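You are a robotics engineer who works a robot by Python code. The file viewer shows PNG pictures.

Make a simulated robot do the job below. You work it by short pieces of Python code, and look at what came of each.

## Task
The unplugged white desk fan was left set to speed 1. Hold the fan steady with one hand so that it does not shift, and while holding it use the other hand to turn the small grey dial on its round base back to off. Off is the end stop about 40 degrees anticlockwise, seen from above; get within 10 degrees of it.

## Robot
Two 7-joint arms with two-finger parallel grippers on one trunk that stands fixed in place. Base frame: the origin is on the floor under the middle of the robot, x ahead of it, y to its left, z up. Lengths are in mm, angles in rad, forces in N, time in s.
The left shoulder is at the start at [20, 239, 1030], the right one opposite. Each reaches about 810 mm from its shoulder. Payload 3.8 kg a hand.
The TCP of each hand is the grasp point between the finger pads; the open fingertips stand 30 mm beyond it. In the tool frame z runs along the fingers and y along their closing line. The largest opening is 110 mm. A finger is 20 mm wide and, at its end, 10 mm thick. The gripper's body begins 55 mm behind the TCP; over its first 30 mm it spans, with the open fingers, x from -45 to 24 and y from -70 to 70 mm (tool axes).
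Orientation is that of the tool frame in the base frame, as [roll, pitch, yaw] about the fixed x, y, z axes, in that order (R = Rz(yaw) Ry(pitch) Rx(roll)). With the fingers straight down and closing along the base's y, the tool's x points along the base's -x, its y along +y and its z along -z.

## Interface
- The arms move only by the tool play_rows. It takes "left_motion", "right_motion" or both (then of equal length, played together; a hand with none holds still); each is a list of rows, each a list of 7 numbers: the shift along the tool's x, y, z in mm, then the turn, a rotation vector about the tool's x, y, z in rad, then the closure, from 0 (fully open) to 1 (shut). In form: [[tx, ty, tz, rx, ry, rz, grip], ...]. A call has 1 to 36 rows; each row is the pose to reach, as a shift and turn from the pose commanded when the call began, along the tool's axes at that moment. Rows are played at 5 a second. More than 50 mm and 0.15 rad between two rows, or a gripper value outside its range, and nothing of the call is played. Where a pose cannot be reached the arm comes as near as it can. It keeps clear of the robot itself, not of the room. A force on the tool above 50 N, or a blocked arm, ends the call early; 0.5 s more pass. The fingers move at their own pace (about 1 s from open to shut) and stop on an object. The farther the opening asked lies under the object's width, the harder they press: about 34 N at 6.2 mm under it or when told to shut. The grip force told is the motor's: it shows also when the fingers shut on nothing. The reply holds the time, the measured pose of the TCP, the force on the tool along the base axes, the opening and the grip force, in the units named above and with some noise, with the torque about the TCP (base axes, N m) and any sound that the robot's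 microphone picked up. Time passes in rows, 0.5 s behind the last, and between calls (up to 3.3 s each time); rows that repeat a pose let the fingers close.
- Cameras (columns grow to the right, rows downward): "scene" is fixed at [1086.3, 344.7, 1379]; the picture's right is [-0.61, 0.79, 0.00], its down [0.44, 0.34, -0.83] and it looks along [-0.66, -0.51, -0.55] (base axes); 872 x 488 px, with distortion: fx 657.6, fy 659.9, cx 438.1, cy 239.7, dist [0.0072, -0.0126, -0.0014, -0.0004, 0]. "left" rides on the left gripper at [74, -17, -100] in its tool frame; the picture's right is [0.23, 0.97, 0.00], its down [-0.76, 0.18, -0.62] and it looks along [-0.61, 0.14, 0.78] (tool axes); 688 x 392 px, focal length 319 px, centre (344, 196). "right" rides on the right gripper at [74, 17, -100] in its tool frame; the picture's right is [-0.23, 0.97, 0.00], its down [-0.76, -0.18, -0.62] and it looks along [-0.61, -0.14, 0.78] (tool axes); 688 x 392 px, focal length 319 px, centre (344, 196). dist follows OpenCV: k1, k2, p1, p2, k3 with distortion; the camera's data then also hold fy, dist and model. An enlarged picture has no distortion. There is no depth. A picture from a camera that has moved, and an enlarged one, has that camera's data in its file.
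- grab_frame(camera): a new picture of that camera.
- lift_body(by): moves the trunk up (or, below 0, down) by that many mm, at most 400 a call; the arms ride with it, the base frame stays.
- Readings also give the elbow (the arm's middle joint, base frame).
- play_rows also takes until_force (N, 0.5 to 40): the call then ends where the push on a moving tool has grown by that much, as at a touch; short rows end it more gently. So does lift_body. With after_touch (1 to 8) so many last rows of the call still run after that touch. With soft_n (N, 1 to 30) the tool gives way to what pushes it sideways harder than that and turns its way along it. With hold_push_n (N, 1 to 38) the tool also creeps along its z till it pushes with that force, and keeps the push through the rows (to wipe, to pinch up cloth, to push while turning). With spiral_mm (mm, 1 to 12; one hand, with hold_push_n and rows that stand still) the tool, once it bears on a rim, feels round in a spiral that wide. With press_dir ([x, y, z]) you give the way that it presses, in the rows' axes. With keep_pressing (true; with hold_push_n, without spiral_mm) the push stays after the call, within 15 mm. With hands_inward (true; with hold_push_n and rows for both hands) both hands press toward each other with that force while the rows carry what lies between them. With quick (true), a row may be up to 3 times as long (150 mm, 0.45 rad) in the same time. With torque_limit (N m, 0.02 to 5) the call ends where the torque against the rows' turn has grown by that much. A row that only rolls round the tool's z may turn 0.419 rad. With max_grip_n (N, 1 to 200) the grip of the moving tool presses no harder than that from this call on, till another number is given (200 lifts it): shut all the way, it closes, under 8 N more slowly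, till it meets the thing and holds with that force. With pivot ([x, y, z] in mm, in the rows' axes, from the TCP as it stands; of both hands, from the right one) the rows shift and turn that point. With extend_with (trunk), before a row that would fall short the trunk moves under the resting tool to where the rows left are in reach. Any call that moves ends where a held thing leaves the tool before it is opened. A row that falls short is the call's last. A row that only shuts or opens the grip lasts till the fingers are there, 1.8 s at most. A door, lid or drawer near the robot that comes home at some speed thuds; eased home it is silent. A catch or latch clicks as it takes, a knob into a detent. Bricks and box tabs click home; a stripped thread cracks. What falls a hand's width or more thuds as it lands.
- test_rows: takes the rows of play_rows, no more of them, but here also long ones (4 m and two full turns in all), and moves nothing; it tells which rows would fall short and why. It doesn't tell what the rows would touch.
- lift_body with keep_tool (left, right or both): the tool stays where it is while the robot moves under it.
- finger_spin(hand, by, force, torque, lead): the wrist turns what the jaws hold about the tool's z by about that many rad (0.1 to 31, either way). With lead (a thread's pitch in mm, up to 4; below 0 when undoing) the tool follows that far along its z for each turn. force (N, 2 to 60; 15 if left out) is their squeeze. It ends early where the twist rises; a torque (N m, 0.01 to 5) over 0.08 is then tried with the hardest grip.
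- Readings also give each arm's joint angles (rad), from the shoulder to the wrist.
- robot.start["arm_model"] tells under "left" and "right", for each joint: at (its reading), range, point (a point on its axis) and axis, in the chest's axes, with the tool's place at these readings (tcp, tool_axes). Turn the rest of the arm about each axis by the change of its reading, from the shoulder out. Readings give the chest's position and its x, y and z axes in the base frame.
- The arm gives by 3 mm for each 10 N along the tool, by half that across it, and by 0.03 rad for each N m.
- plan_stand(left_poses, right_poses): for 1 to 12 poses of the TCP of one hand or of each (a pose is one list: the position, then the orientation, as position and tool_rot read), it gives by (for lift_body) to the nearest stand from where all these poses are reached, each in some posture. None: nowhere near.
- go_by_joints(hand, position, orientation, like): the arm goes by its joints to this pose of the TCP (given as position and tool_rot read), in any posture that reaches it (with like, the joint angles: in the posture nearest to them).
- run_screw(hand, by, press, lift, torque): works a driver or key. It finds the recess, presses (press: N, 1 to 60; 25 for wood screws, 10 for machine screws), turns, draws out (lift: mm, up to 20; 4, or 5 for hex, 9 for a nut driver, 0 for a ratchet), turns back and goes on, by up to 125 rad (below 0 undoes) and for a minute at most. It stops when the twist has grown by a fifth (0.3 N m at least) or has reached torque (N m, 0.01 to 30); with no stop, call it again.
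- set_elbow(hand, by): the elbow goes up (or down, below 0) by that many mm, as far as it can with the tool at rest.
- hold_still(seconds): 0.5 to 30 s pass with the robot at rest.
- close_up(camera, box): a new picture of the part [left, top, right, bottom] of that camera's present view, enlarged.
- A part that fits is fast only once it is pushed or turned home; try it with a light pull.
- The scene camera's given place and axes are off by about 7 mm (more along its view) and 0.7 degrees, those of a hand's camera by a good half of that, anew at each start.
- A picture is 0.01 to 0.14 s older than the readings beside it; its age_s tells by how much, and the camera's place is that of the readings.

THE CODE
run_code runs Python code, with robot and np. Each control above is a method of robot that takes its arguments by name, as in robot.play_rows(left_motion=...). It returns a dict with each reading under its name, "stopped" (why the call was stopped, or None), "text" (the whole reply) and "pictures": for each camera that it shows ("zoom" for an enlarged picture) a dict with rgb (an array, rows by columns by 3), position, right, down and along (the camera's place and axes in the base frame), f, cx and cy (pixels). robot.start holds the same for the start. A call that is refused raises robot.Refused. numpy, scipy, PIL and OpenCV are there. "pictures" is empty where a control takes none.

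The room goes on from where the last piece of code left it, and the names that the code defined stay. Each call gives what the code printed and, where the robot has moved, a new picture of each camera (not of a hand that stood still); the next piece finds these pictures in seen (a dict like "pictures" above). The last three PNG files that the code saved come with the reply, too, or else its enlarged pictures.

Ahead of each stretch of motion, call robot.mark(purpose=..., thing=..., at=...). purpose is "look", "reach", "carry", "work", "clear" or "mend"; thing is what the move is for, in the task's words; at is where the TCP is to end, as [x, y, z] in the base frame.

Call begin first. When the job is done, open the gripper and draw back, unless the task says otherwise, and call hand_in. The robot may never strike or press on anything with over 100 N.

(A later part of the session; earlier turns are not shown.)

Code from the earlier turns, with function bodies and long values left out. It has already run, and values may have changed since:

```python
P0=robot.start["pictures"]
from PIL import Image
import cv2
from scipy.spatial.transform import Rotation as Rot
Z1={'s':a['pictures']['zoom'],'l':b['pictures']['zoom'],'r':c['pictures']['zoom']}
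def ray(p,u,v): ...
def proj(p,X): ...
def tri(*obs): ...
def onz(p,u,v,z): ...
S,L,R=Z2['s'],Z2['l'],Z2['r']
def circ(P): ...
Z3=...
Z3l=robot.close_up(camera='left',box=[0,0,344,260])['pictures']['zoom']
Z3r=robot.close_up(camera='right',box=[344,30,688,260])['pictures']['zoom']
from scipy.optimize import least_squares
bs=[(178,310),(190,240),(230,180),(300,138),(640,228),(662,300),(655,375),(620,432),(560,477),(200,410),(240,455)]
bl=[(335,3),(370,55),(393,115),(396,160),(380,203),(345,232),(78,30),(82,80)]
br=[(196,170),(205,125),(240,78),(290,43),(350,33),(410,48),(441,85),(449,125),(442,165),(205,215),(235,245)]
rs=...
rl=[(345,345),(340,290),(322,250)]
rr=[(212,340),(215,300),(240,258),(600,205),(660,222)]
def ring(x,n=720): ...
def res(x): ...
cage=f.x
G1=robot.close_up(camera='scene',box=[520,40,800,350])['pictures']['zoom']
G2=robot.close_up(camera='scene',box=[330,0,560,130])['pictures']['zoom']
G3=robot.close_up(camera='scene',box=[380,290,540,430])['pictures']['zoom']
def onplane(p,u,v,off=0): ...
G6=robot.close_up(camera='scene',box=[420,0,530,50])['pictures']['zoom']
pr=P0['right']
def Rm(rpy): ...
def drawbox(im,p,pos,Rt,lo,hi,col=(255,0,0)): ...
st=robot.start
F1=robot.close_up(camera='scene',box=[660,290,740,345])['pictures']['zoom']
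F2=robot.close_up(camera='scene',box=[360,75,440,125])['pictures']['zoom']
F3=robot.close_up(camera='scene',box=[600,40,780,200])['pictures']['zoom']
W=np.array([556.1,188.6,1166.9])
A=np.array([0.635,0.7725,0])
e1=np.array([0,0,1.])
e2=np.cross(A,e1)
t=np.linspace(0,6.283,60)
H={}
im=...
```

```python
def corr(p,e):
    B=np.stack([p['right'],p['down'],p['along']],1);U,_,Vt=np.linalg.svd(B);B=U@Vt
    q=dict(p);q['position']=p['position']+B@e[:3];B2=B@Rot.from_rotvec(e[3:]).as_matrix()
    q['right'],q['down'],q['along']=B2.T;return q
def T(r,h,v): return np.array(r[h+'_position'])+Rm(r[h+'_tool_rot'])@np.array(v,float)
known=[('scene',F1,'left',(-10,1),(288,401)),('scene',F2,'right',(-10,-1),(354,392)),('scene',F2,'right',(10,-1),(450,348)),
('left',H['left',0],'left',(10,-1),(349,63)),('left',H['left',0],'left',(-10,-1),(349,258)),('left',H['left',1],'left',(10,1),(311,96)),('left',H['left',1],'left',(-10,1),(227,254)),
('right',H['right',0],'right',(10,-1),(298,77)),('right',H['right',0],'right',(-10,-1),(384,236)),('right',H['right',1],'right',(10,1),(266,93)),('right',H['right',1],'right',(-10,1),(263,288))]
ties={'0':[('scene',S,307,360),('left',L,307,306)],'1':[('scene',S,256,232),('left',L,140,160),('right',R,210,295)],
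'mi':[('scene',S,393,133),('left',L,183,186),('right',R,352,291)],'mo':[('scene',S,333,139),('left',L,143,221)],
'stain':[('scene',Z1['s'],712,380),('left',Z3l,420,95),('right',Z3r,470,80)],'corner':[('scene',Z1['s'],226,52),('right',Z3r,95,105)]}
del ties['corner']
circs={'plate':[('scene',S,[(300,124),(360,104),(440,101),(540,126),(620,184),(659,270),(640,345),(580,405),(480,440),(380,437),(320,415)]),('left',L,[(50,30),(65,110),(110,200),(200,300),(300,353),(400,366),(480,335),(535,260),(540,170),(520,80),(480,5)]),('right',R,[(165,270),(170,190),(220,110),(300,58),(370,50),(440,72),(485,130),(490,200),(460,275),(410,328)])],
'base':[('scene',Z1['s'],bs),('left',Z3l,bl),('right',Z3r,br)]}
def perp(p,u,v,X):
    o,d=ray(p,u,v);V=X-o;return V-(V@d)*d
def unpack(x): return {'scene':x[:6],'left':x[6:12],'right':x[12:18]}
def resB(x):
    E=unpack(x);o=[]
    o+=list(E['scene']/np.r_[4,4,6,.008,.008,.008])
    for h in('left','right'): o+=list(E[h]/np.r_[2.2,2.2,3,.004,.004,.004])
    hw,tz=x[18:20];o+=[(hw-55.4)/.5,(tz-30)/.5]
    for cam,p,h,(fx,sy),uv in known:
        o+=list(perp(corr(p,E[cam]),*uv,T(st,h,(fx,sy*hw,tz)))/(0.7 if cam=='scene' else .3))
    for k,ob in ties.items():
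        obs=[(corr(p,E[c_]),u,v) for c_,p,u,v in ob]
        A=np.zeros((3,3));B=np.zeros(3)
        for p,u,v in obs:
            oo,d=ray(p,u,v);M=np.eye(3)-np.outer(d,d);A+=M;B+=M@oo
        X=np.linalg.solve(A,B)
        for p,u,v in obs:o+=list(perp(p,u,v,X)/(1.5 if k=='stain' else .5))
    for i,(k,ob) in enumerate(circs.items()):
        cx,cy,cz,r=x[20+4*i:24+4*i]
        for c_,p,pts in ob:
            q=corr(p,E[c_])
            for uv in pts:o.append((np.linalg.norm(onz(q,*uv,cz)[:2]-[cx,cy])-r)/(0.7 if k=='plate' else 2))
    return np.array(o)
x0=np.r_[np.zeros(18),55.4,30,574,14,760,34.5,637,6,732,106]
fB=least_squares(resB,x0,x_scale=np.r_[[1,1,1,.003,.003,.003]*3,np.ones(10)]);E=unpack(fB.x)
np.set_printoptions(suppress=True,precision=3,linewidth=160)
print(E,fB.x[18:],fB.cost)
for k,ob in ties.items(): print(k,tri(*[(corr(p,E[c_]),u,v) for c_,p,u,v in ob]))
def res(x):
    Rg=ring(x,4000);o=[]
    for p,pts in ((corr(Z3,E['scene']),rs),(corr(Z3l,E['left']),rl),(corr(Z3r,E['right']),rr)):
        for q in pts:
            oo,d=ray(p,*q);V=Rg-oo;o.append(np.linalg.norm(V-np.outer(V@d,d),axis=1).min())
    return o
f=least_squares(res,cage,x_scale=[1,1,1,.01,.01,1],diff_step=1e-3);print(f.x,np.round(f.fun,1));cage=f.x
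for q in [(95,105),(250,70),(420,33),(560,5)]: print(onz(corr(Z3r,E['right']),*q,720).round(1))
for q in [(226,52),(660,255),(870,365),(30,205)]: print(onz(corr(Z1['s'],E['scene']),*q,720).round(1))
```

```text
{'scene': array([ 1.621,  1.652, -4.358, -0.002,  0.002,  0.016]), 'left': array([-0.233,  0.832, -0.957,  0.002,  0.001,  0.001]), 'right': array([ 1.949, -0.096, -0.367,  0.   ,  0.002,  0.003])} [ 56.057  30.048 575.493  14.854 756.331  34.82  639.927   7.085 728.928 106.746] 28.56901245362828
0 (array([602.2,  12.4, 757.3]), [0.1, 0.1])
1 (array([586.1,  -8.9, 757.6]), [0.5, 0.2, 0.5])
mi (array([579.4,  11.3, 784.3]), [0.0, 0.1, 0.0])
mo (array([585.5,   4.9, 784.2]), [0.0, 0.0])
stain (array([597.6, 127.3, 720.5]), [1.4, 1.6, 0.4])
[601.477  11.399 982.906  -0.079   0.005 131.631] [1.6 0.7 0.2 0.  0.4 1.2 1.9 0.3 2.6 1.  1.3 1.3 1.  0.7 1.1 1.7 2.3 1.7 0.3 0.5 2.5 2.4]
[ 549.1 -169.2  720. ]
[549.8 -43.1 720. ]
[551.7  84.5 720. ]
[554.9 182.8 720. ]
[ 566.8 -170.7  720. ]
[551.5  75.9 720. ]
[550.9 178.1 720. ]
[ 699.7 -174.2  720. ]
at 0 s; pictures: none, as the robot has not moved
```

```python
import itertools
def toolR(az,tilt,up):
    az=np.radians(az);t=np.radians(tilt)
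    z=np.array([np.cos(az)*np.cos(t),np.sin(az)*np.cos(t),-np.sin(t)])
    x=np.array([np.cos(az)*np.sin(t),np.sin(az)*np.sin(t),np.cos(t)])*(1 if up else -1)
    return np.stack([x,np.cross(z,x),z],1)
def boxpts(lo,hi,s=6):
    g=[np.linspace(a,b,max(2,int(abs(b-a)/s)+2)) for a,b in zip(lo,hi)]
    P=np.array(list(itertools.product(*g)));m=np.zeros(len(P),bool)
    for i in range(3): m|=(P[:,i]==lo[i])|(P[:,i]==hi[i])
    return P[m]
def handpts(h,w):
    s=1 if h=='right' else -1
    B=np.array([[-.23*s,.97,0],[-.76,-.18*s,-.62],[-.61,-.14*s,.78]])
    d={'cam':np.array([74,17*s,-100])+boxpts((-13,-13,-28),(13,13,0))@B,
       'body':boxpts((-24,-62,-108),(24,62,-55),10),'box':boxpts((-45,-19,-100),(-24,19,-55)),
       'wrist':np.array([[36*np.cos(a),36*np.sin(a),z] for a in np.linspace(0,6.28,16) for z in (-110,-130,-150)])}
    d['fing']=np.vstack([boxpts((-10,w/2,0),(10,w/2+10,30)),boxpts((-12,w/2,-55),(12,w/2+15,0))]);d['fing']=np.vstack([d['fing'],d['fing']*[1,-1,1]])
    return d
Dc=np.array([575.5,14.8]);Pc=np.array([640.3,8.3]);fy=-0.09;ax=np.array([np.cos(fy),np.sin(fy),0]);ay=np.array([-ax[1],ax[0],0])
def dists(P):
    V=P-[601.5,11.6,983];a=V@ax;r=np.hypot(V@ay,V[:,2])
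    def bx(u,v): return np.where((u<0)&(v<0),np.maximum(u,v),np.hypot(np.maximum(u,0),np.maximum(v,0)))
    o={'cageCyl':bx(np.maximum(-55-a,a-45),r-135)}
    rp=np.hypot(*(P[:,:2]-Pc).T);rd=np.hypot(*(P[:,:2]-Dc).T)
    o['base']=bx(rp-107,P[:,2]-np.interp(rp,[0,30,58,92,107],[757,757,749,741,735]))
    o['plate']=bx(rd-35,P[:,2]-757);o['knob']=bx(rd-17,P[:,2]-784);o['post']=bx(rp-np.interp(P[:,2],[757,790],[24,17]),P[:,2]-950)
    o['table']=bx(np.maximum(549-P[:,0],-174-P[:,1]),P[:,2]-720)
    return o
def clear(h,pos,Rt,w,HP=None,n=4):
    out=[]
    for k,P in (HP or handpts(h,w)).items():
        for o,d in dists(pos+P@Rt.T).items(): out.append((round(float(d.min()),1),k,o))
    return sorted(out)[:n]
print('post',[ (lambda o,d:(o+d*((np.r_[Dc,0]-o)@ay)/(d@ay)).round(1))(*ray(corr(G3,E['scene']),*q)) for q in [(381,220),(381,300),(382,350),(385,410)]])
HP=handpts('right',56)
for up in (1,0):
  for az in (65,70,75,80):
    best=[]
    for tilt in ((-10,-5,0,5) if up else (10,15,20,25)):
        for z in range(780,820,2):
            Rt=toolR(az,tilt,up);pos=np.r_[Pc,z]-16*Rt[:,2]
            cl=clear('right',pos,Rt,56,HP,3);best.append((cl[0][0],tilt,z,cl))
    for tl in sorted(set(b_[1] for b_ in best)): print(up,az,max(b_ for b_ in best if b_[1]==tl))
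```

```text
post [array([641. ,   8.9, 847.3]), array([641.4,   8.9, 810.4]), array([641.2,   8.9, 786. ]), array([639.9,   9. , 754.8])]
1 65 (11.0, -10, 818, [(11.0, 'fing', 'post'), (13.3, 'box', 'base'), (16.7, 'fing', 'knob')])
1 65 (11.0, -5, 810, [(11.0, 'fing', 'post'), (11.2, 'cam', 'cageCyl'), (11.9, 'fing', 'knob')])
1 65 (5.0, 0, 802, [(5.0, 'cam', 'cageCyl'), (6.2, 'fing', 'knob'), (11.0, 'fing', 'post')])
1 65 (1.5, 5, 790, [(1.5, 'fing', 'knob'), (1.6, 'cam', 'cageCyl'), (6.3, 'box', 'base')])
1 70 (11.0, -10, 818, [(11.0, 'fing', 'post'), (13.3, 'box', 'base'), (18.1, 'fing', 'knob')])
1 70 (11.0, -5, 812, [(11.0, 'fing', 'post'), (11.7, 'cam', 'cageCyl'), (14.1, 'box', 'base')])
1 70 (6.7, 0, 802, [(6.7, 'cam', 'cageCyl'), (6.8, 'fing', 'knob'), (11.0, 'fing', 'post')])
1 70 (3.1, 5, 788, [(3.1, 'fing', 'knob'), (4.3, 'box', 'base'), (4.4, 'cam', 'cageCyl')])
1 75 (11.0, -10, 818, [(11.0, 'fing', 'post'), (13.3, 'box', 'base'), (18.6, 'fing', 'cageCyl')])
1 75 (11.0, -5, 814, [(11.0, 'fing', 'post'), (11.7, 'cam', 'cageCyl'), (16.1, 'box', 'base')])
1 75 (7.7, 0, 802, [(7.7, 'cam', 'cageCyl'), (7.8, 'fing', 'knob'), (11.0, 'fing', 'post')])
1 75 (4.3, 5, 788, [(4.3, 'box', 'base'), (5.1, 'fing', 'knob'), (5.4, 'cam', 'cageCyl')])
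1 80 (11.0, -10, 818, [(11.0, 'fing', 'post'), (13.3, 'box', 'base'), (18.4, 'fing', 'cageCyl')])
1 80 (11.0, -5, 816, [(11.0, 'cam', 'cageCyl'), (11.0, 'fing', 'post'), (18.1, 'box', 'base')])
1 80 (8.6, 0, 800, [(8.6, 'fing', 'knob'), (9.1, 'box', 'base'), (9.5, 'cam', 'cageCyl')])
1 80 (4.3, 5, 790, [(4.3, 'cam', 'cageCyl'), (6.3, 'box', 'base'), (7.9, 'fing', 'knob')])
0 65 (0.2, 10, 800, [(0.2, 'cam', 'table'), (1.5, 'box', 'cageCyl'), (7.2, 'fing', 'knob')])
0 65 (1.8, 15, 792, [(1.8, 'fing', 'knob'), (2.4, 'box', 'cageCyl'), (5.2, 'cam', 'table')])
0 65 (1.6, 20, 786, [(1.6, 'fing', 'knob'), (1.7, 'box', 'cageCyl'), (7.9, 'fing', 'post')])
0 65 (-0.6, 25, 780, [(-0.6, 'box', 'cageCyl'), (1.5, 'fing', 'knob'), (6.4, 'fing', 'post')])
0 70 (1.0, 10, 802, [(1.0, 'box', 'cageCyl'), (2.2, 'cam', 'table'), (9.5, 'fing', 'knob')])
0 70 (3.3, 15, 792, [(3.3, 'fing', 'knob'), (3.5, 'box', 'cageCyl'), (5.2, 'cam', 'table')])
0 70 (3.2, 20, 784, [(3.2, 'fing', 'knob'), (4.6, 'box', 'cageCyl'), (7.4, 'fing', 'post')])
0 70 (0.9, 25, 780, [(0.9, 'box', 'cageCyl'), (3.2, 'fing', 'knob'), (6.4, 'fing', 'post')])
0 75 (2.1, 10, 802, [(2.1, 'box', 'cageCyl'), (2.2, 'cam', 'table'), (10.5, 'fing', 'knob')])
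0 75 (4.5, 15, 792, [(4.5, 'box', 'cageCyl'), (5.2, 'cam', 'table'), (5.8, 'fing', 'knob')])
0 75 (5.4, 20, 784, [(5.4, 'fing', 'knob'), (5.6, 'box', 'cageCyl'), (7.4, 'fing', 'post')])
0 75 (2.2, 25, 780, [(2.2, 'box', 'cageCyl'), (4.9, 'fing', 'knob'), (6.4, 'fing', 'post')])
0 80 (2.2, 10, 802, [(2.2, 'cam', 'table'), (3.1, 'box', 'cageCyl'), (11.0, 'fing', 'post')])
0 80 (5.2, 15, 792, [(5.2, 'cam', 'table'), (5.4, 'box', 'cageCyl'), (8.9, 'fing', 'knob')])
0 80 (7.0, 20, 782, [(7.0, 'fing', 'post'), (7.6, 'fing', 'knob'), (8.2, 'box', 'cageCyl')])
0 80 (3.1, 25, 780, [(3.1, 'box', 'cageCyl'), (6.4, 'fing', 'post'), (7.4, 'fing', 'knob')])
at 0 s; pictures: none, as the robot has not moved
```

```python
from scipy.spatial.transform import Slerp
from scipy.spatial import cKDTree
cmd={h:(np.array(st[h+'_position'],float),Rm(st[h+'_tool_rot'])) for h in('left','right')}
def rows(h,poses):
    p0,R0=cmd[h]
    return [list(map(float,np.r_[R0.T@(p-p0),Rot.from_matrix(R0.T@Rt).as_rotvec(),np.clip(1-w/110,0,1)])) for p,Rt,w in poses]
def bez(C,s):
    C=np.array(C,float)
    while len(C)>1:C=C[:-1]*(1-s)+C[1:]*s
    return C[0]
ease=lambda s:s*s*(3-2*s)
Pc=np.array([640.6,8.6])
RR=toolR(70,-7,1);RG=np.r_[Pc,812]-15*RR[:,2];RP=RG-75*RR[:,2]+[0,0,10]
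def leftpose(az,tilt=20):
    Rt=toolR(az,tilt,0)
    # lowest fingertip corner (x=+10,z=30) 10 mm past the dial's middle at z 774.5
    h=np.array([np.cos(np.radians(az)),np.sin(np.radians(az)),0])
    return np.r_[Dc,774.5]+10*h-Rt@[10,0,30],Rt
LG,LR=leftpose(-46.4);LP=LG-55*LR[:,2]
print(RG,RP,LG,LP)
for az in(-46,-26,-6,0):
    p,Rt=leftpose(az);A=np.vstack(list(handpts('left',10).values()))@Rt.T+p;B=np.vstack(list(handpts('right',34).values()))@RR.T+RG
    print(az,clear('left',p,Rt,10,n=5),cKDTree(A).query(B)[0].min())
N=22
def path(h,C,R1,w1,wf=0.5,r0=0,r1=1):
    sl=Slerp([0,1],Rot.from_matrix([cmd[h][1],R1]));o=[]
    for i in range(1,N+1):
        u=i/N;s=0.5*u+0.5*ease(u);s=ease(u)
        sr=np.clip((u-r0)/(r1-r0),0,1);sr=.4*sr+.6*ease(sr)
        o.append((bez([cmd[h][0]]+C,s),sl(sr).as_matrix(),110+(w1-110)*min(1,u/wf)))
    return o
pr_=path('right',[[465,-175,930],RP-150*np.r_[RR[:2,2],0]+[0,0,-5],RP-60*np.r_[RR[:2,2],0],RP],RR,60,r1=.92)
pl_=path('left',[[490,200,950],LP-60*LR[:,2],LP],LR,36,r0=.05)
for h,pp in(('right',pr_),('left',pl_)):
    for p,Rt,w in pp: print(h,p.round(0),clear(h,p,Rt,w,n=2))
print(robot.test_rows(left_motion=rows('left',pl_),right_motion=rows('right',pr_))['text'])
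```

```text
[635.508  -5.39  810.172] [610.048 -75.342 811.032] [565.314  25.496 794.158] [529.672  62.924 812.969]
-46 [(-7.8, 'fing', 'knob'), (1.0, 'box', 'cageCyl'), (17.5, 'fing', 'plate'), (21.5, 'body', 'cageCyl'), (22.7, 'fing', 'base')] 11.22636443410964
-26 [(-7.8, 'fing', 'knob'), (12.1, 'box', 'cageCyl'), (17.5, 'fing', 'plate'), (23.7, 'fing', 'base'), (25.5, 'body', 'cageCyl')] 14.878872691210473
-6 [(-7.8, 'fing', 'knob'), (17.5, 'fing', 'plate'), (22.0, 'box', 'cageCyl'), (24.8, 'fing', 'base'), (31.7, 'fing', 'post')] 12.054916115519852
0 [(-7.8, 'fing', 'knob'), (17.5, 'fing', 'plate'), (20.3, 'box', 'cageCyl'), (24.7, 'fing', 'base'), (31.0, 'body', 'cageCyl')] 10.965603788236898
right [ 464. -147. 1058.] [(57.8, 'body', 'cageCyl'), (58.7, 'fing', 'cageCyl')]
right [ 464. -149. 1049.] [(52.6, 'body', 'cageCyl'), (54.7, 'fing', 'cageCyl')]
right [ 466. -152. 1035.] [(45.1, 'body', 'cageCyl'), (48.6, 'fing', 'cageCyl')]
right [ 468. -156. 1016.] [(36.5, 'body', 'cageCyl'), (40.6, 'fing', 'cageCyl')]
right [ 473. -161.  994.] [(29.6, 'body', 'cageCyl'), (31.2, 'fing', 'cageCyl')]
right [ 480. -166.  969.] [(22.1, 'fing', 'cageCyl'), (30.2, 'body', 'cageCyl')]
right [ 489. -171.  944.] [(18.4, 'fing', 'cageCyl'), (33.9, 'body', 'cageCyl')]
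right [ 500. -175.  919.] [(24.7, 'fing', 'cageCyl'), (37.8, 'body', 'cageCyl')]
right [ 513. -176.  895.] [(30.1, 'fing', 'cageCyl'), (47.4, 'body', 'cageCyl')]
right [ 527. -175.  873.] [(40.5, 'fing', 'cageCyl'), (58.3, 'body', 'cageCyl')]
right [ 540. -171.  855.] [(49.0, 'fing', 'cageCyl'), (68.8, 'body', 'cageCyl')]
right [ 554. -164.  840.] [(53.3, 'fing', 'cageCyl'), (77.6, 'body', 'cageCyl')]
right [ 565. -155.  829.] [(54.9, 'fing', 'cageCyl'), (77.1, 'fing', 'table')]
right [ 576. -144.  821.] [(54.2, 'fing', 'cageCyl'), (71.9, 'fing', 'table')]
right [ 585. -131.  816.] [(51.9, 'fing', 'cageCyl'), (58.6, 'box', 'table')]
right [ 592. -118.  813.] [(48.8, 'fing', 'cageCyl'), (48.9, 'box', 'table')]
right [ 598. -106.  812.] [(44.6, 'box', 'table'), (45.6, 'fing', 'cageCyl')]
right [602. -96. 811.] [(40.5, 'box', 'table'), (42.9, 'fing', 'cageCyl')]
right [606. -87. 811.] [(36.7, 'box', 'table'), (37.4, 'fing', 'cageCyl')]
right [608. -81. 811.] [(32.6, 'fing', 'cageCyl'), (34.5, 'box', 'table')]
right [610. -77. 811.] [(30.9, 'fing', 'cageCyl'), (34.2, 'box', 'table')]
right [610. -75. 811.] [(30.5, 'fing', 'cageCyl'), (34.2, 'box', 'table')]
left [556. 188. 976.] [(-13.4, 'body', 'cageCyl'), (-11.4, 'fing', 'cageCyl')]
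left [552. 189. 974.] [(-12.8, 'body', 'cageCyl'), (-6.8, 'fing', 'cageCyl')]
left [547. 189. 972.] [(-9.0, 'body', 'cageCyl'), (-0.2, 'fing', 'cageCyl')]
left [541. 189. 968.] [(1.4, 'body', 'cageCyl'), (6.9, 'fing', 'cageCyl')]
left [534. 188. 962.] [(12.9, 'body', 'cageCyl'), (13.9, 'fing', 'cageCyl')]
left [527. 185. 954.] [(19.5, 'box', 'cageCyl'), (20.7, 'fing', 'cageCyl')]
left [520. 180. 945.] [(19.1, 'box', 'cageCyl'), (26.9, 'fing', 'cageCyl')]
left [514. 174. 933.] [(24.9, 'box', 'cageCyl'), (31.8, 'fing', 'cageCyl')]
left [509. 166. 920.] [(32.8, 'box', 'cageCyl'), (35.4, 'fing', 'cageCyl')]
left [506. 156. 907.] [(37.4, 'fing', 'cageCyl'), (38.3, 'box', 'cageCyl')]
left [504. 145. 892.] [(38.2, 'fing', 'cageCyl'), (41.5, 'box', 'cageCyl')]
left [503. 134. 878.] [(38.2, 'fing', 'cageCyl'), (42.9, 'box', 'cageCyl')]
left [504. 122. 865.] [(37.7, 'fing', 'cageCyl'), (44.3, 'box', 'cageCyl')]
left [506. 110. 852.] [(37.2, 'fing', 'cageCyl'), (44.9, 'box', 'cageCyl')]
left [509. 100. 842.] [(37.0, 'fing', 'cageCyl'), (44.5, 'box', 'cageCyl')]
left [512.  90. 833.] [(37.1, 'fing', 'cageCyl'), (43.3, 'box', 'cageCyl')]
left [516.  82. 826.] [(37.2, 'fing', 'cageCyl'), (41.5, 'box', 'cageCyl')]
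left [520.  75. 820.] [(36.0, 'fing', 'cageCyl'), (39.6, 'box', 'cageCyl')]
left [524.  70. 817.] [(35.2, 'fing', 'cageCyl'), (37.7, 'box', 'cageCyl')]
left [527.  66. 815.] [(33.7, 'fing', 'knob'), (34.5, 'fing', 'cageCyl')]
left [529.  64. 813.] [(30.9, 'fing', 'knob'), (34.1, 'fing', 'cageCyl')]
left [530.  63. 813.] [(29.9, 'fing', 'knob'), (33.7, 'fing', 'cageCyl')]
every row is in reach
at 0 s; pictures: scene
```

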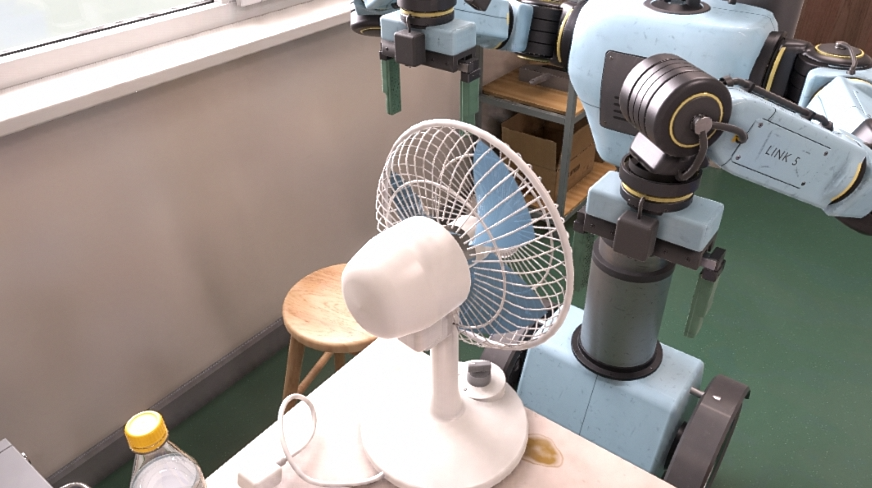

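```python
def hh(pl,Rl,wl,pr,Rr,wr):
    o=[]
    for k,A in handpts('left',wl).items():
        tr=cKDTree(A@Rl.T+pl)
        for k2,B in handpts('right',wr).items(): o.append((round(tr.query(B@Rr.T+pr)[0].min(),1),k,k2))
    return sorted(o)[:2]
for raz in (70,75,78,82):
    RR=toolR(raz,-7,1);RG=np.r_[Pc,813]-15*RR[:,2];RP=RG-75*RR[:,2]+[0,0,10]
    print(raz,clear('right',RG,RR,54))
    for az,w in((-46,30),(-46,10),(-26,10),(-6,10),(-3,30)):
        p,Rt=leftpose(az,17);print('  ',az,w,hh(p,Rt,w,RG,RR,34),clear('left',p,Rt,w,n=3)[1:])
    pr_=path('right',[[455,-185,930],RP-150*np.r_[RR[:2,2],0]+[0,0,-5],RP-60*np.r_[RR[:2,2],0],RP],RR,60,r1=.92)
    LG,LR=leftpose(-46.4,17);LP=LG-55*LR[:,2]
    pl_=path('left',[[485,205,955],LP-60*LR[:,2],LP],LR,36,r0=.05)
    ex=[(LP,LR,36),(LG,LR,36)]+[(*leftpose(a_,17),8) for a_ in(-46,-35,-25,-15,-5,0)]
    print(robot.test_rows(left_motion=rows('left',pl_+ex),right_motion=rows('right',pr_+[(RG,RR,34)]*len(ex)))['text'])
```

```text
70 [(10.0, 'fing', 'post'), (12.2, 'box', 'base'), (14.6, 'cam', 'cageCyl'), (15.0, 'fing', 'knob')]
   -46 30 [(np.float64(12.4), 'fing', 'fing'), (np.float64(22.2), 'fing', 'body')] [(5.8, 'box', 'cageCyl'), (17.5, 'fing', 'plate')]
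   -46 10 [(np.float64(12.4), 'fing', 'fing'), (np.float64(31.2), 'fing', 'body')] [(5.8, 'box', 'cageCyl'), (17.5, 'fing', 'plate')]
   -26 10 [(np.float64(16.0), 'fing', 'fing'), (np.float64(34.0), 'fing', 'body')] [(16.1, 'box', 'cageCyl'), (17.5, 'fing', 'plate')]
   -6 10 [(np.float64(13.1), 'fing', 'fing'), (np.float64(30.1), 'fing', 'body')] [(17.5, 'fing', 'plate'), (24.8, 'fing', 'base')]
   -3 30 [(np.float64(9.3), 'fing', 'fing'), (np.float64(19.2), 'fing', 'body')] [(17.5, 'fing', 'plate'), (25.1, 'fing', 'base')]
every row is in reach
75 [(10.0, 'fing', 'post'), (12.2, 'box', 'base'), (15.8, 'cam', 'cageCyl'), (16.1, 'fing', 'knob')]
   -46 30 [(np.float64(14.5), 'fing', 'fing'), (np.float64(27.5), 'fing', 'body')] [(5.8, 'box', 'cageCyl'), (17.5, 'fing', 'plate')]
   -46 10 [(np.float64(14.5), 'fing', 'fing'), (np.float64(36.2), 'fing', 'body')] [(5.8, 'box', 'cageCyl'), (17.5, 'fing', 'plate')]
   -26 10 [(np.float64(17.5), 'fing', 'fing'), (np.float64(38.7), 'fing', 'body')] [(16.1, 'box', 'cageCyl'), (17.5, 'fing', 'plate')]
   -6 10 [(np.float64(15.2), 'fing', 'fing'), (np.float64(37.6), 'fing', 'body')] [(17.5, 'fing', 'plate'), (24.8, 'fing', 'base')]
   -3 30 [(np.float64(12.5), 'fing', 'fing'), (np.float64(27.0), 'fing', 'body')] [(17.5, 'fing', 'plate'), (25.1, 'fing', 'base')]
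every row is in reach
78 [(10.0, 'fing', 'post'), (12.2, 'box', 'base'), (16.2, 'cam', 'cageCyl'), (16.7, 'fing', 'knob')]
   -46 30 [(np.float64(14.7), 'fing', 'fing'), (np.float64(31.1), 'fing', 'body')] [(5.8, 'box', 'cageCyl'), (17.5, 'fing', 'plate')]
   -46 10 [(np.float64(15.9), 'fing', 'fing'), (np.float64(39.1), 'fing', 'body')] [(5.8, 'box', 'cageCyl'), (17.5, 'fing', 'plate')]
   -26 10 [(np.float64(18.7), 'fing', 'fing'), (np.float64(41.7), 'fing', 'body')] [(16.1, 'box', 'cageCyl'), (17.5, 'fing', 'plate')]
   -6 10 [(np.float64(16.5), 'fing', 'fing'), (np.float64(42.1), 'fing', 'body')] [(17.5, 'fing', 'plate'), (24.8, 'fing', 'base')]
   -3 30 [(np.float64(13.9), 'fing', 'fing'), (np.float64(31.5), 'fing', 'body')] [(17.5, 'fing', 'plate'), (25.1, 'fing', 'base')]
right hand would fall short: row 15, 16, 23, 24, 25, 26, 27, 28, 29, 30 (row 15: the arm is stretched; short by 17.0 mm and 0.122 rad; the last pose is in reach with the trunk moved by -50.0 mm; with extend_with the robot looks for a place from which the rows are in reach)
82 [(10.0, 'fing', 'post'), (12.2, 'box', 'base'), (16.4, 'cam', 'cageCyl'), (17.5, 'fing', 'knob')]
   -46 30 [(np.float64(14.5), 'fing', 'fing'), (np.float64(36.1), 'fing', 'body')] [(5.8, 'box', 'cageCyl'), (17.5, 'fing', 'plate')]
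   -46 10 [(np.float64(17.9), 'fing', 'fing'), (np.float64(43.4), 'fing', 'body')] [(5.8, 'box', 'cageCyl'), (17.5, 'fing', 'plate')]
   -26 10 [(np.float64(20.5), 'fing', 'fing'), (np.float64(45.7), 'fing', 'body')] [(16.1, 'box', 'cageCyl'), (17.5, 'fing', 'plate')]
   -6 10 [(np.float64(17.7), 'fing', 'fing'), (np.float64(47.9), 'fing', 'body')] [(17.5, 'fing', 'plate'), (24.8, 'fing', 'base')]
   -3 30 [(np.float64(16.1), 'fing', 'fing'), (np.float64(37.4), 'fing', 'body')] [(17.5, 'fing', 'plate'), (25.1, 'fing', 'base')]
right hand would fall short: row 13, 14, 15, 16, 17, 18, 19, 20, 21, 22, 23, 24, 25, 26, 27, 28, 29, 30 (row 13: the arm is stretched; short by 22.0 mm and 0.14 rad; the last pose is in reach with the trunk moved by -50.0 mm; with extend_with the robot looks for a place from which the rows are in reach)
at 0 s; pictures: scene
```

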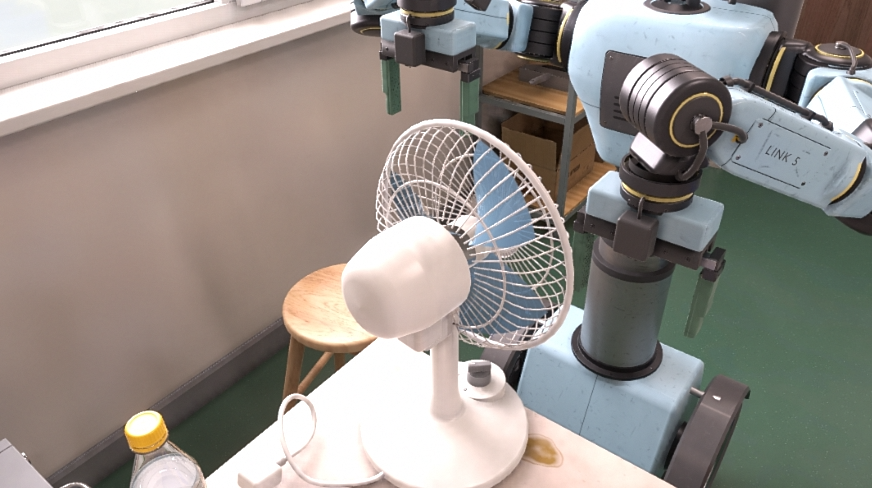

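```python
RR=toolR(72,-7,1);RG=np.r_[Pc,814]-15*RR[:,2];RP=RG-70*RR[:,2]+[0,0,8]
LG,LR=leftpose(-46.4,12);LP=LG-55*LR[:,2]
pr_=path('right',[[450,-185,930],RP-140*np.r_[RR[:2,2],0]+[-10,0,-5],RP-55*np.r_[RR[:2,2],0],RP],RR,58,r1=.95)
pl_=path('left',[[485,205,955],LP-60*LR[:,2],LP],LR,30,r0=.05)
for h,pp in(('right',pr_),('left',pl_)):
    print([clear(h,p,Rt,w,n=1)[0][0] for p,Rt,w in pp])
    print(max(np.linalg.norm(a_[0]-b_[0]) for a_,b_ in zip(pp,pp[1:])),max(Rot.from_matrix(a_[1].T@b_[1]).magnitude() for a_,b_ in zip(pp,pp[1:])))
def play(left=None,right=None,**k):
    a={}
    if left:a['left_motion']=rows('left',left)
    if right:a['right_motion']=rows('right',right)
    r=robot.play_rows(**a,**k)
    for h,pp in(('left',left),('right',right)):
        if pp: cmd[h]=(pp[-1][0],pp[-1][1]) if not r['stopped'] else (np.array(r[h+'_position']),Rm(r[h+'_tool_rot']))
    print(r['text']);return r
tt=robot.test_rows(left_motion=rows('left',pl_),right_motion=rows('right',pr_))['text'];print(tt)
if 'every row' in tt:
    robot.mark(purpose='reach',thing='the white desk fan (right hand to its post, left hand toward its dial)',at=[float(v) for v in RP])
    r1=play(pl_,pr_)
    print(RP,LP)
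```

```text
[58.2, 53.9, 47.7, 40.2, 33.1, 29.0, 23.7, 27.9, 32.4, 39.4, 46.6, 49.7, 50.4, 49.2, 46.7, 43.6, 40.9, 38.9, 36.8, 32.6, 29.5, 29.1]
28.091414453176572 0.14555194508059682
[-13.3, -12.3, -7.9, 3.2, 15.2, 22.5, 25.1, 31.7, 38.8, 41.5, 43.2, 44.0, 44.6, 45.2, 45.9, 46.6, 47.1, 41.7, 35.9, 32.6, 30.0, 29.1]
19.647550521901127 0.09643653564471884
every row is in reach
t: 4.9
left_position: [525.8, 66.0, 801.3]
left_tool_rot: [-3.136, 1.362, 2.335]
left_ft_force: [0.1, 0.1, 0.0]
left_torque: [-0.02, 0.0, -0.02]
left_gripper_width: 30.0
left_gripper_force: 0.1
left_joint angles: [0.78, 0.731, -1.138, 1.838, 0.356, -0.271, 0.653]
left_elbow: [209.5, 435.0, 856.4]
right_position: [614.3, -72.3, 810.6]
right_tool_rot: [-0.036, -1.447, -1.844]
right_ft_force: [-0.3, -0.3, 0.1]
right_torque: [0.02, -0.01, -0.03]
right_gripper_width: 58.1
right_gripper_force: 0.1
right_joint angles: [0.929, 0.377, -1.004, 0.862, -0.342, 0.934, -1.883]
right_elbow: [276.3, -331.3, 856.5]
left joints allow a turn about the tool's z of: [5.76, -4.014]
right joints allow a turn about the tool's z of: [5.411, -1.222]
trunk travel left (down, up): [-126.0, 444.0]
chest position: [-0.5, 1.0, 1029.7]
chest axes: [[1.0, 0.0, 0.0001], [0.0, 1.0, 0.0], [-0.0001, 0.0, 1.0]]
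[614.529 -71.637 811.641] [526.493  66.262 801.954]
at 5 s; pictures: scene, right, left
```

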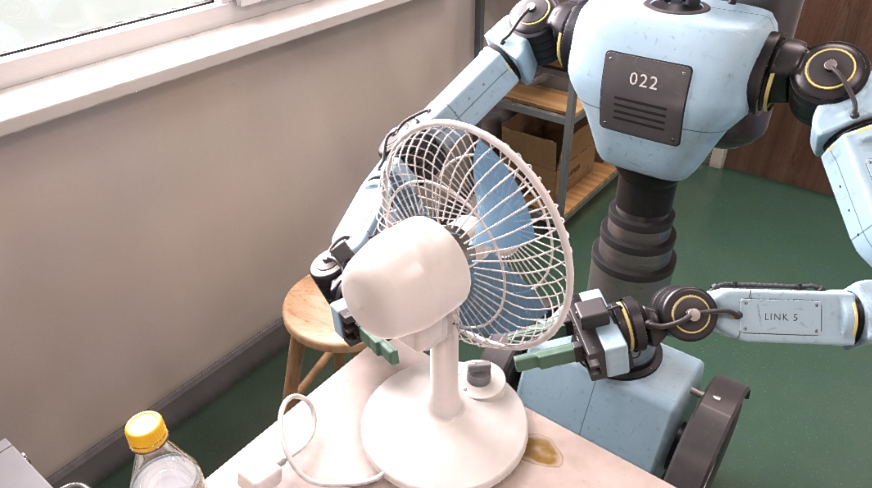

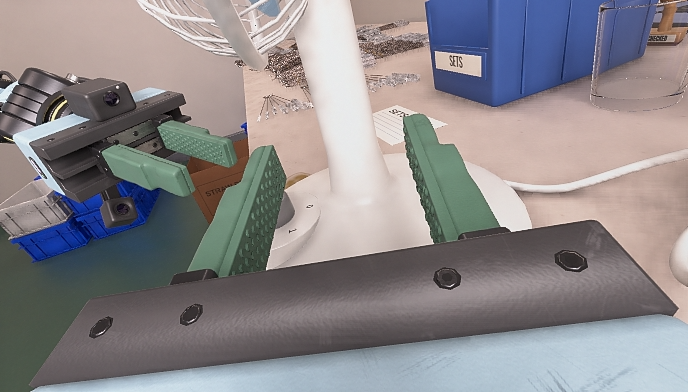

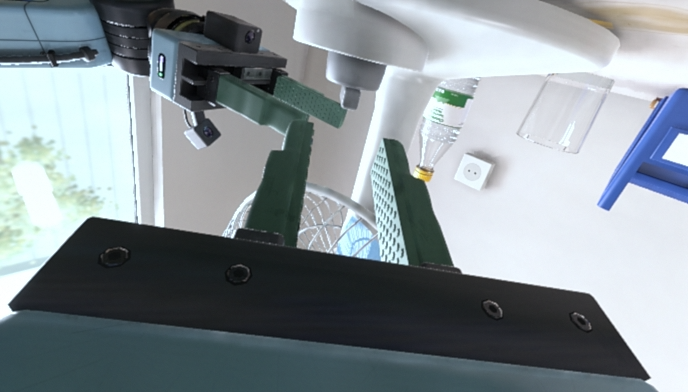

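```python
A_r=robot.close_up(camera='right',box=[120,0,560,260])['pictures']['zoom']
A_l=robot.close_up(camera='left',box=[250,0,490,150])['pictures']['zoom']
A_l2=robot.close_up(camera='left',box=[300,45,420,120])['pictures']['zoom']
t=np.linspace(0,2*np.pi,90)
def circ3(c,z,r): return np.c_[c[0]+r*np.cos(t),c[1]+r*np.sin(t),np.full_like(t,z)]
def overlay(p,cam,ang=-46.4,sc=2):
    q=corr(p,E[cam]);im=cv2.resize(p['rgb'],None,fx=sc,fy=sc,interpolation=cv2.INTER_CUBIC)
    def pl(P,col):
        if (((P-q['position'])@q['along'])>5).all(): cv2.polylines(im,[(proj(q,P)*sc).astype(np.int32)],False,col,1)
    for z in(795,815,835):pl(circ3(Pc,z,17),(255,0,0))
    pl(circ3(Dc,757,34.8),(0,255,0));pl(circ3(Pc,729,106.7),(0,255,0))
    Rg=ring(cage);pl(Rg[(Rg[:,2]<880)],(255,0,255))
    Rz=Rot.from_euler('z',ang,degrees=True).as_matrix()
    for z in(773,784): pl(np.array([[15,4.5,z],[-15,4.5,z],[-15,-4.5,z],[15,-4.5,z],[15,4.5,z]])@Rz.T+np.r_[Dc,0],(255,255,0))
    return im
Image.fromarray(overlay(A_r,'right')).save('a.png');Image.fromarray(overlay(A_l,'left')).save('b.png');Image.fromarray(overlay(A_l2,'left')).save('c.png')
```

```text
at 5 s; pictures: a.png, b.png, c.png
```

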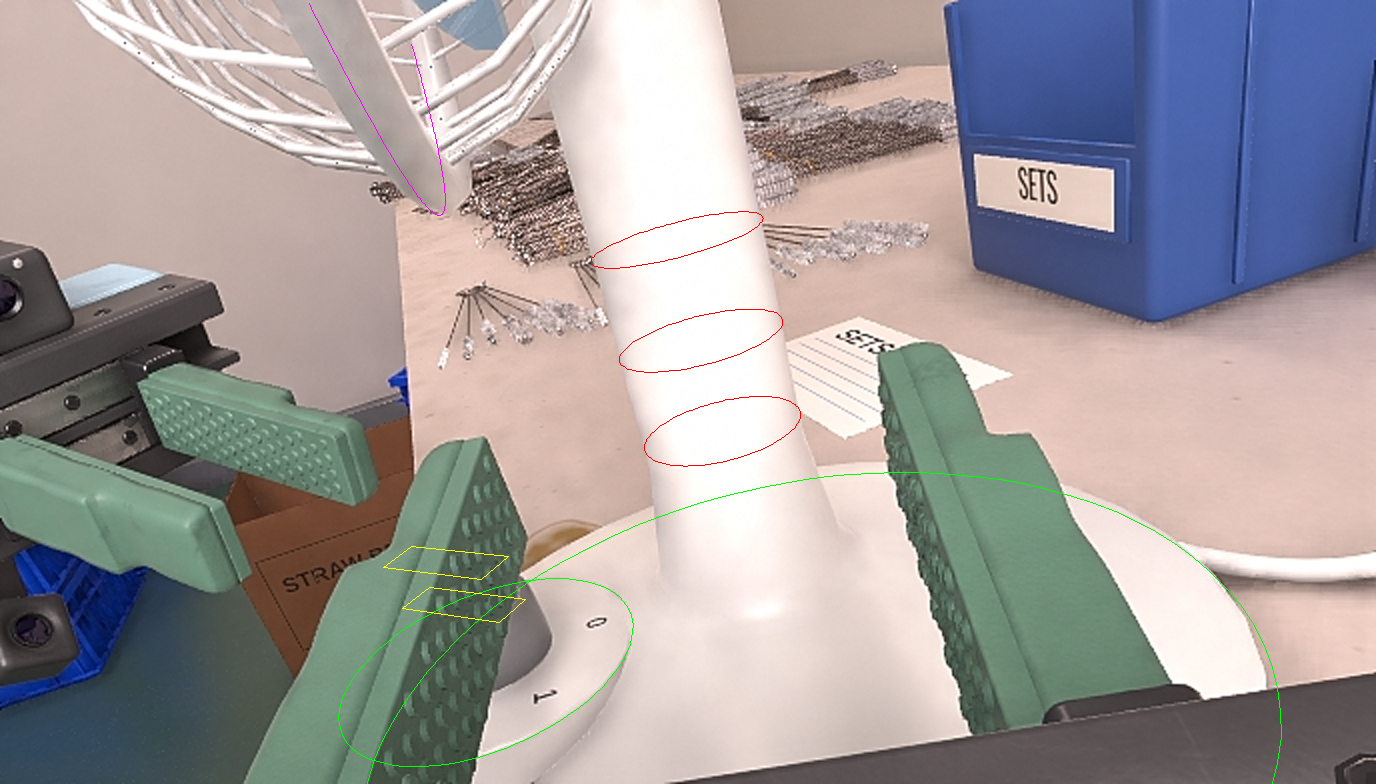

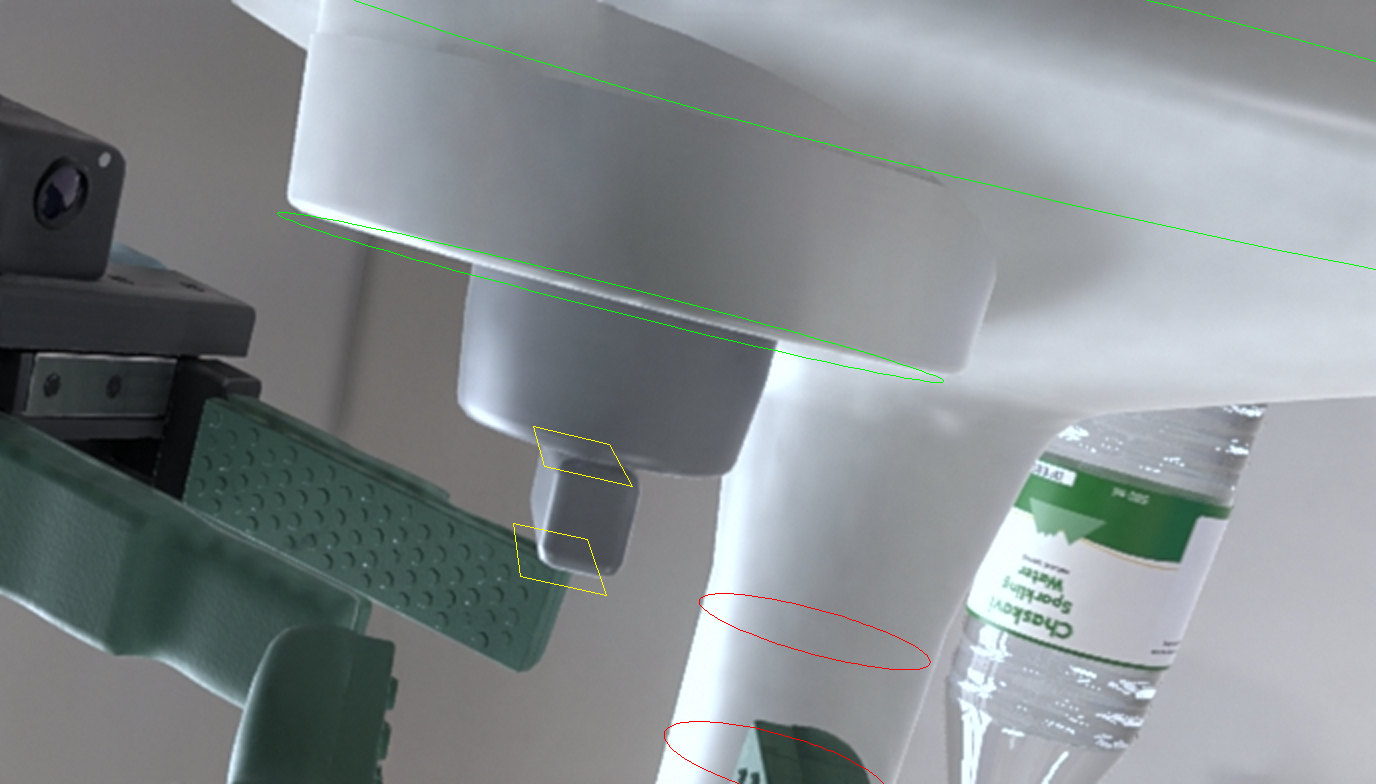

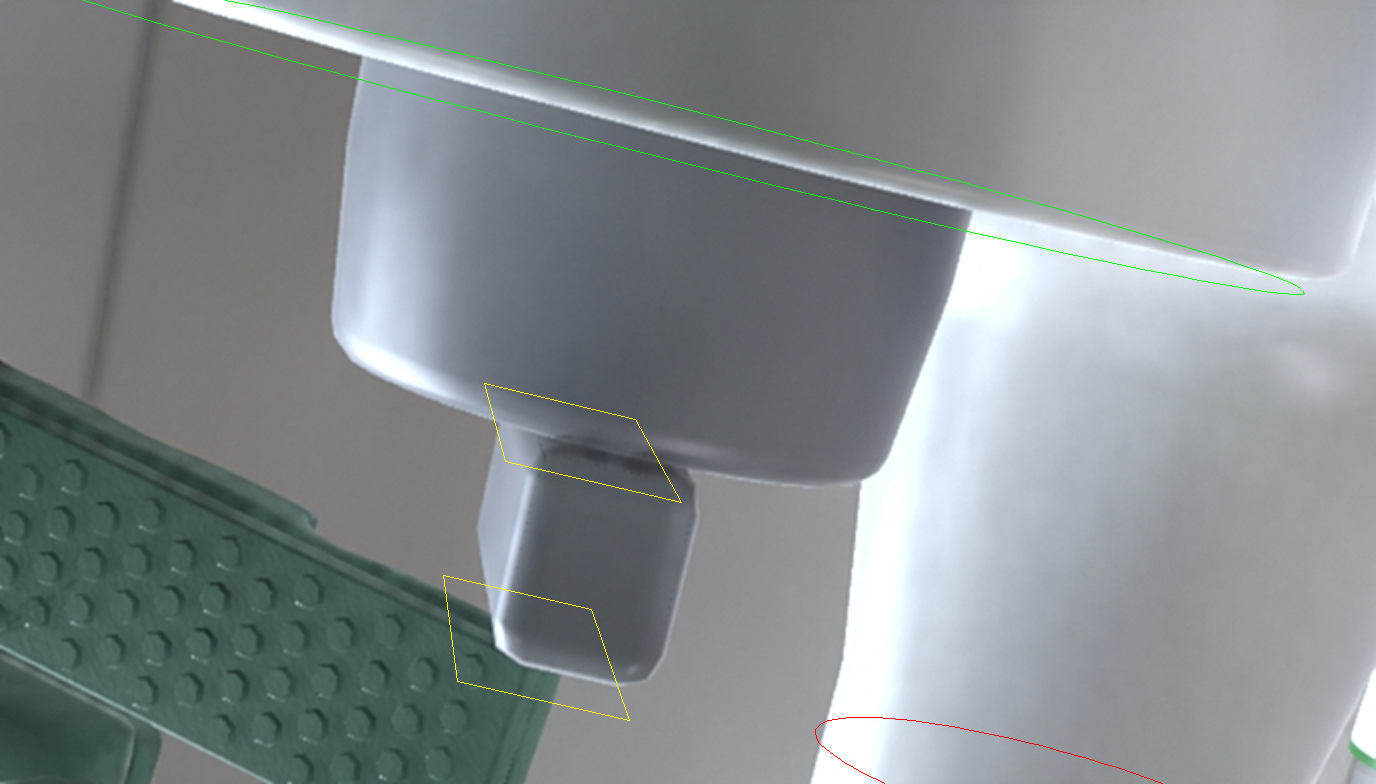

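```python
def line(h,p1,R1,w0,w1,n):
    p0,R0=cmd[h];sl=Slerp([0,1],Rot.from_matrix([R0,R1]))
    o=[]
    for i in range(1,n+1):
        s=.3*i/n+.7*ease(i/n);o.append((p0+(p1-p0)*s,sl(min(s,1)).as_matrix(),w0+(w1-w0)*i/n))
    return o
robot.mark(purpose='reach',thing='the white desk fan: grip its post to hold it steady',at=[float(v) for v in RG])
r2=play(right=line('right',RG,RR,52,52,7),until_force=5)
if not r2['stopped']:
    r3=play(right=[(RG,RR,0)],max_grip_n=30)
print(RG)
```

```text
t: 8.0
left_position: [526.0, 65.8, 801.1]
left_tool_rot: [-3.139, 1.362, 2.33]
left_ft_force: [0.3, 0.4, -0.2]
left_torque: [0.01, 0.01, -0.02]
left_gripper_width: 30.0
left_gripper_force: 0.0
left_joint angles: [0.78, 0.73, -1.138, 1.838, 0.356, -0.274, 0.653]
left_elbow: [210.4, 432.6, 854.6]
right_position: [633.7, -6.5, 811.9]
right_tool_rot: [-0.027, -1.448, -1.854]
right_ft_force: [0.9, 0.8, 0.9]
right_torque: [0.04, 0.0, 0.03]
right_gripper_width: 52.1
right_gripper_force: 0.1
right_joint angles: [1.009, 0.159, -1.004, 0.606, -0.367, 0.956, -1.927]
right_elbow: [298.8, -268.3, 871.6]
right joints allow a turn about the tool's z of: [5.236, -1.047]
trunk travel left (down, up): [-126.0, 444.0]
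chest position: [-0.4, 1.1, 1029.7]
chest axes: [[1.0, 0.0, 0.0], [0.0, 1.0, -0.0001], [0.0, 0.0001, 1.0]]
t: 9.0
left_position: [526.0, 65.8, 801.1]
left_tool_rot: [-3.139, 1.362, 2.33]
left_ft_force: [0.2, -0.9, -0.3]
left_mean force: [-0.02, 0.05, 0.27]
left_torque: [0.01, 0.02, -0.01]
left_gripper_width: 30.0
left_gripper_force: 0.0
left_joint angles: [0.78, 0.73, -1.138, 1.838, 0.356, -0.274, 0.653]
left_elbow: [210.4, 432.6, 854.6]
right_position: [633.6, -6.0, 811.4]
right_tool_rot: [-0.027, -1.448, -1.856]
right_ft_force: [-1.1, 1.1, 0.5]
right_mean force: [0.43, 0.26, -0.04]
right_torque: [-0.01, -0.01, -0.2]
right_gripper_width: 32.9
right_gripper_force: 30.7
right_joint angles: [1.007, 0.157, -1.004, 0.604, -0.368, 0.956, -1.929]
right_elbow: [298.8, -268.3, 871.6]
right joints allow a turn about the tool's z of: [5.236, -1.047]
trunk travel left (down, up): [-126.0, 444.0]
chest position: [-0.4, 1.0, 1029.7]
chest axes: [[1.0, 0.0, 0.0], [0.0, 1.0, 0.0], [0.0, 0.0, 1.0]]
[635.999  -5.56  812.172]
at 9 s; pictures: scene, right
```

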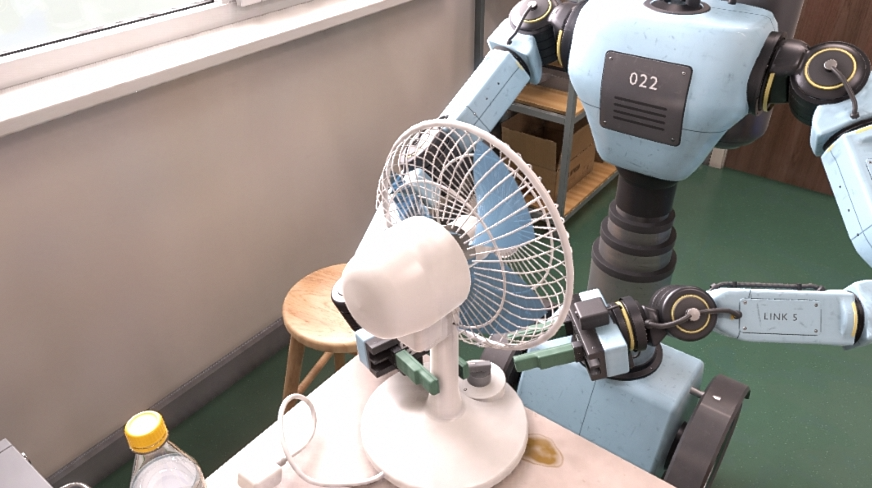

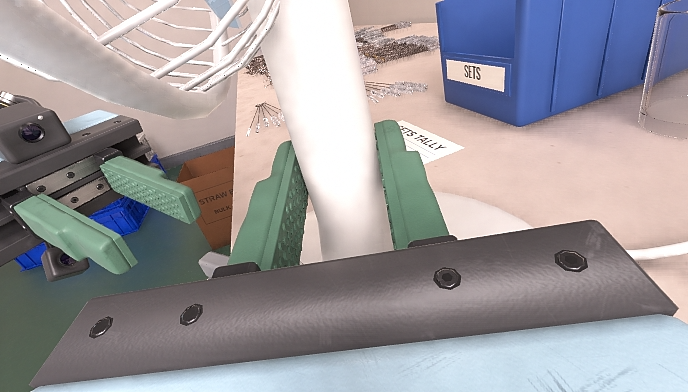

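```python
B_s=robot.close_up(camera="scene",box=[430,348,530,404])['pictures']['zoom']
B_s1=robot.close_up(camera="scene",box=[330,320,570,488])['pictures']['zoom']
rr_=robot.close_up(camera='left',box=[250,0,490,150]);B_l=rr_['pictures']['zoom']
B_l2=robot.close_up(camera='left',box=[300,45,420,120])['pictures']['zoom']
B_l3=robot.close_up(camera='left',box=[260,70,440,190])['pictures']['zoom']
Image.fromarray(np.vstack([np.hstack([S['rgb'],B_s['rgb']]),np.hstack([Z1['s']['rgb'],B_s1['rgb']])])).save('a.png')
Image.fromarray(overlay(B_l2,'left')).save('b.png')
im=overlay(B_l3,'left');q=corr(B_l3,E['left'])
for y in(-16.05,16.05):
    for x in(-10,10):
        uv=proj(q,T(r3,'left',(x,y,30)))[0]*2;print(x,y,uv);cv2.circle(im,tuple(uv.astype(int)),3,(255,0,0),-1)
Image.fromarray(im).save('c.png')
```

```text
-10 -16.05 [397.258 575.712]
10 -16.05 [442.416 331.118]
-10 16.05 [813.831 656.763]
10 16.05 [891.755 426.515]
at 9 s; pictures: a.png, b.png, c.png
```

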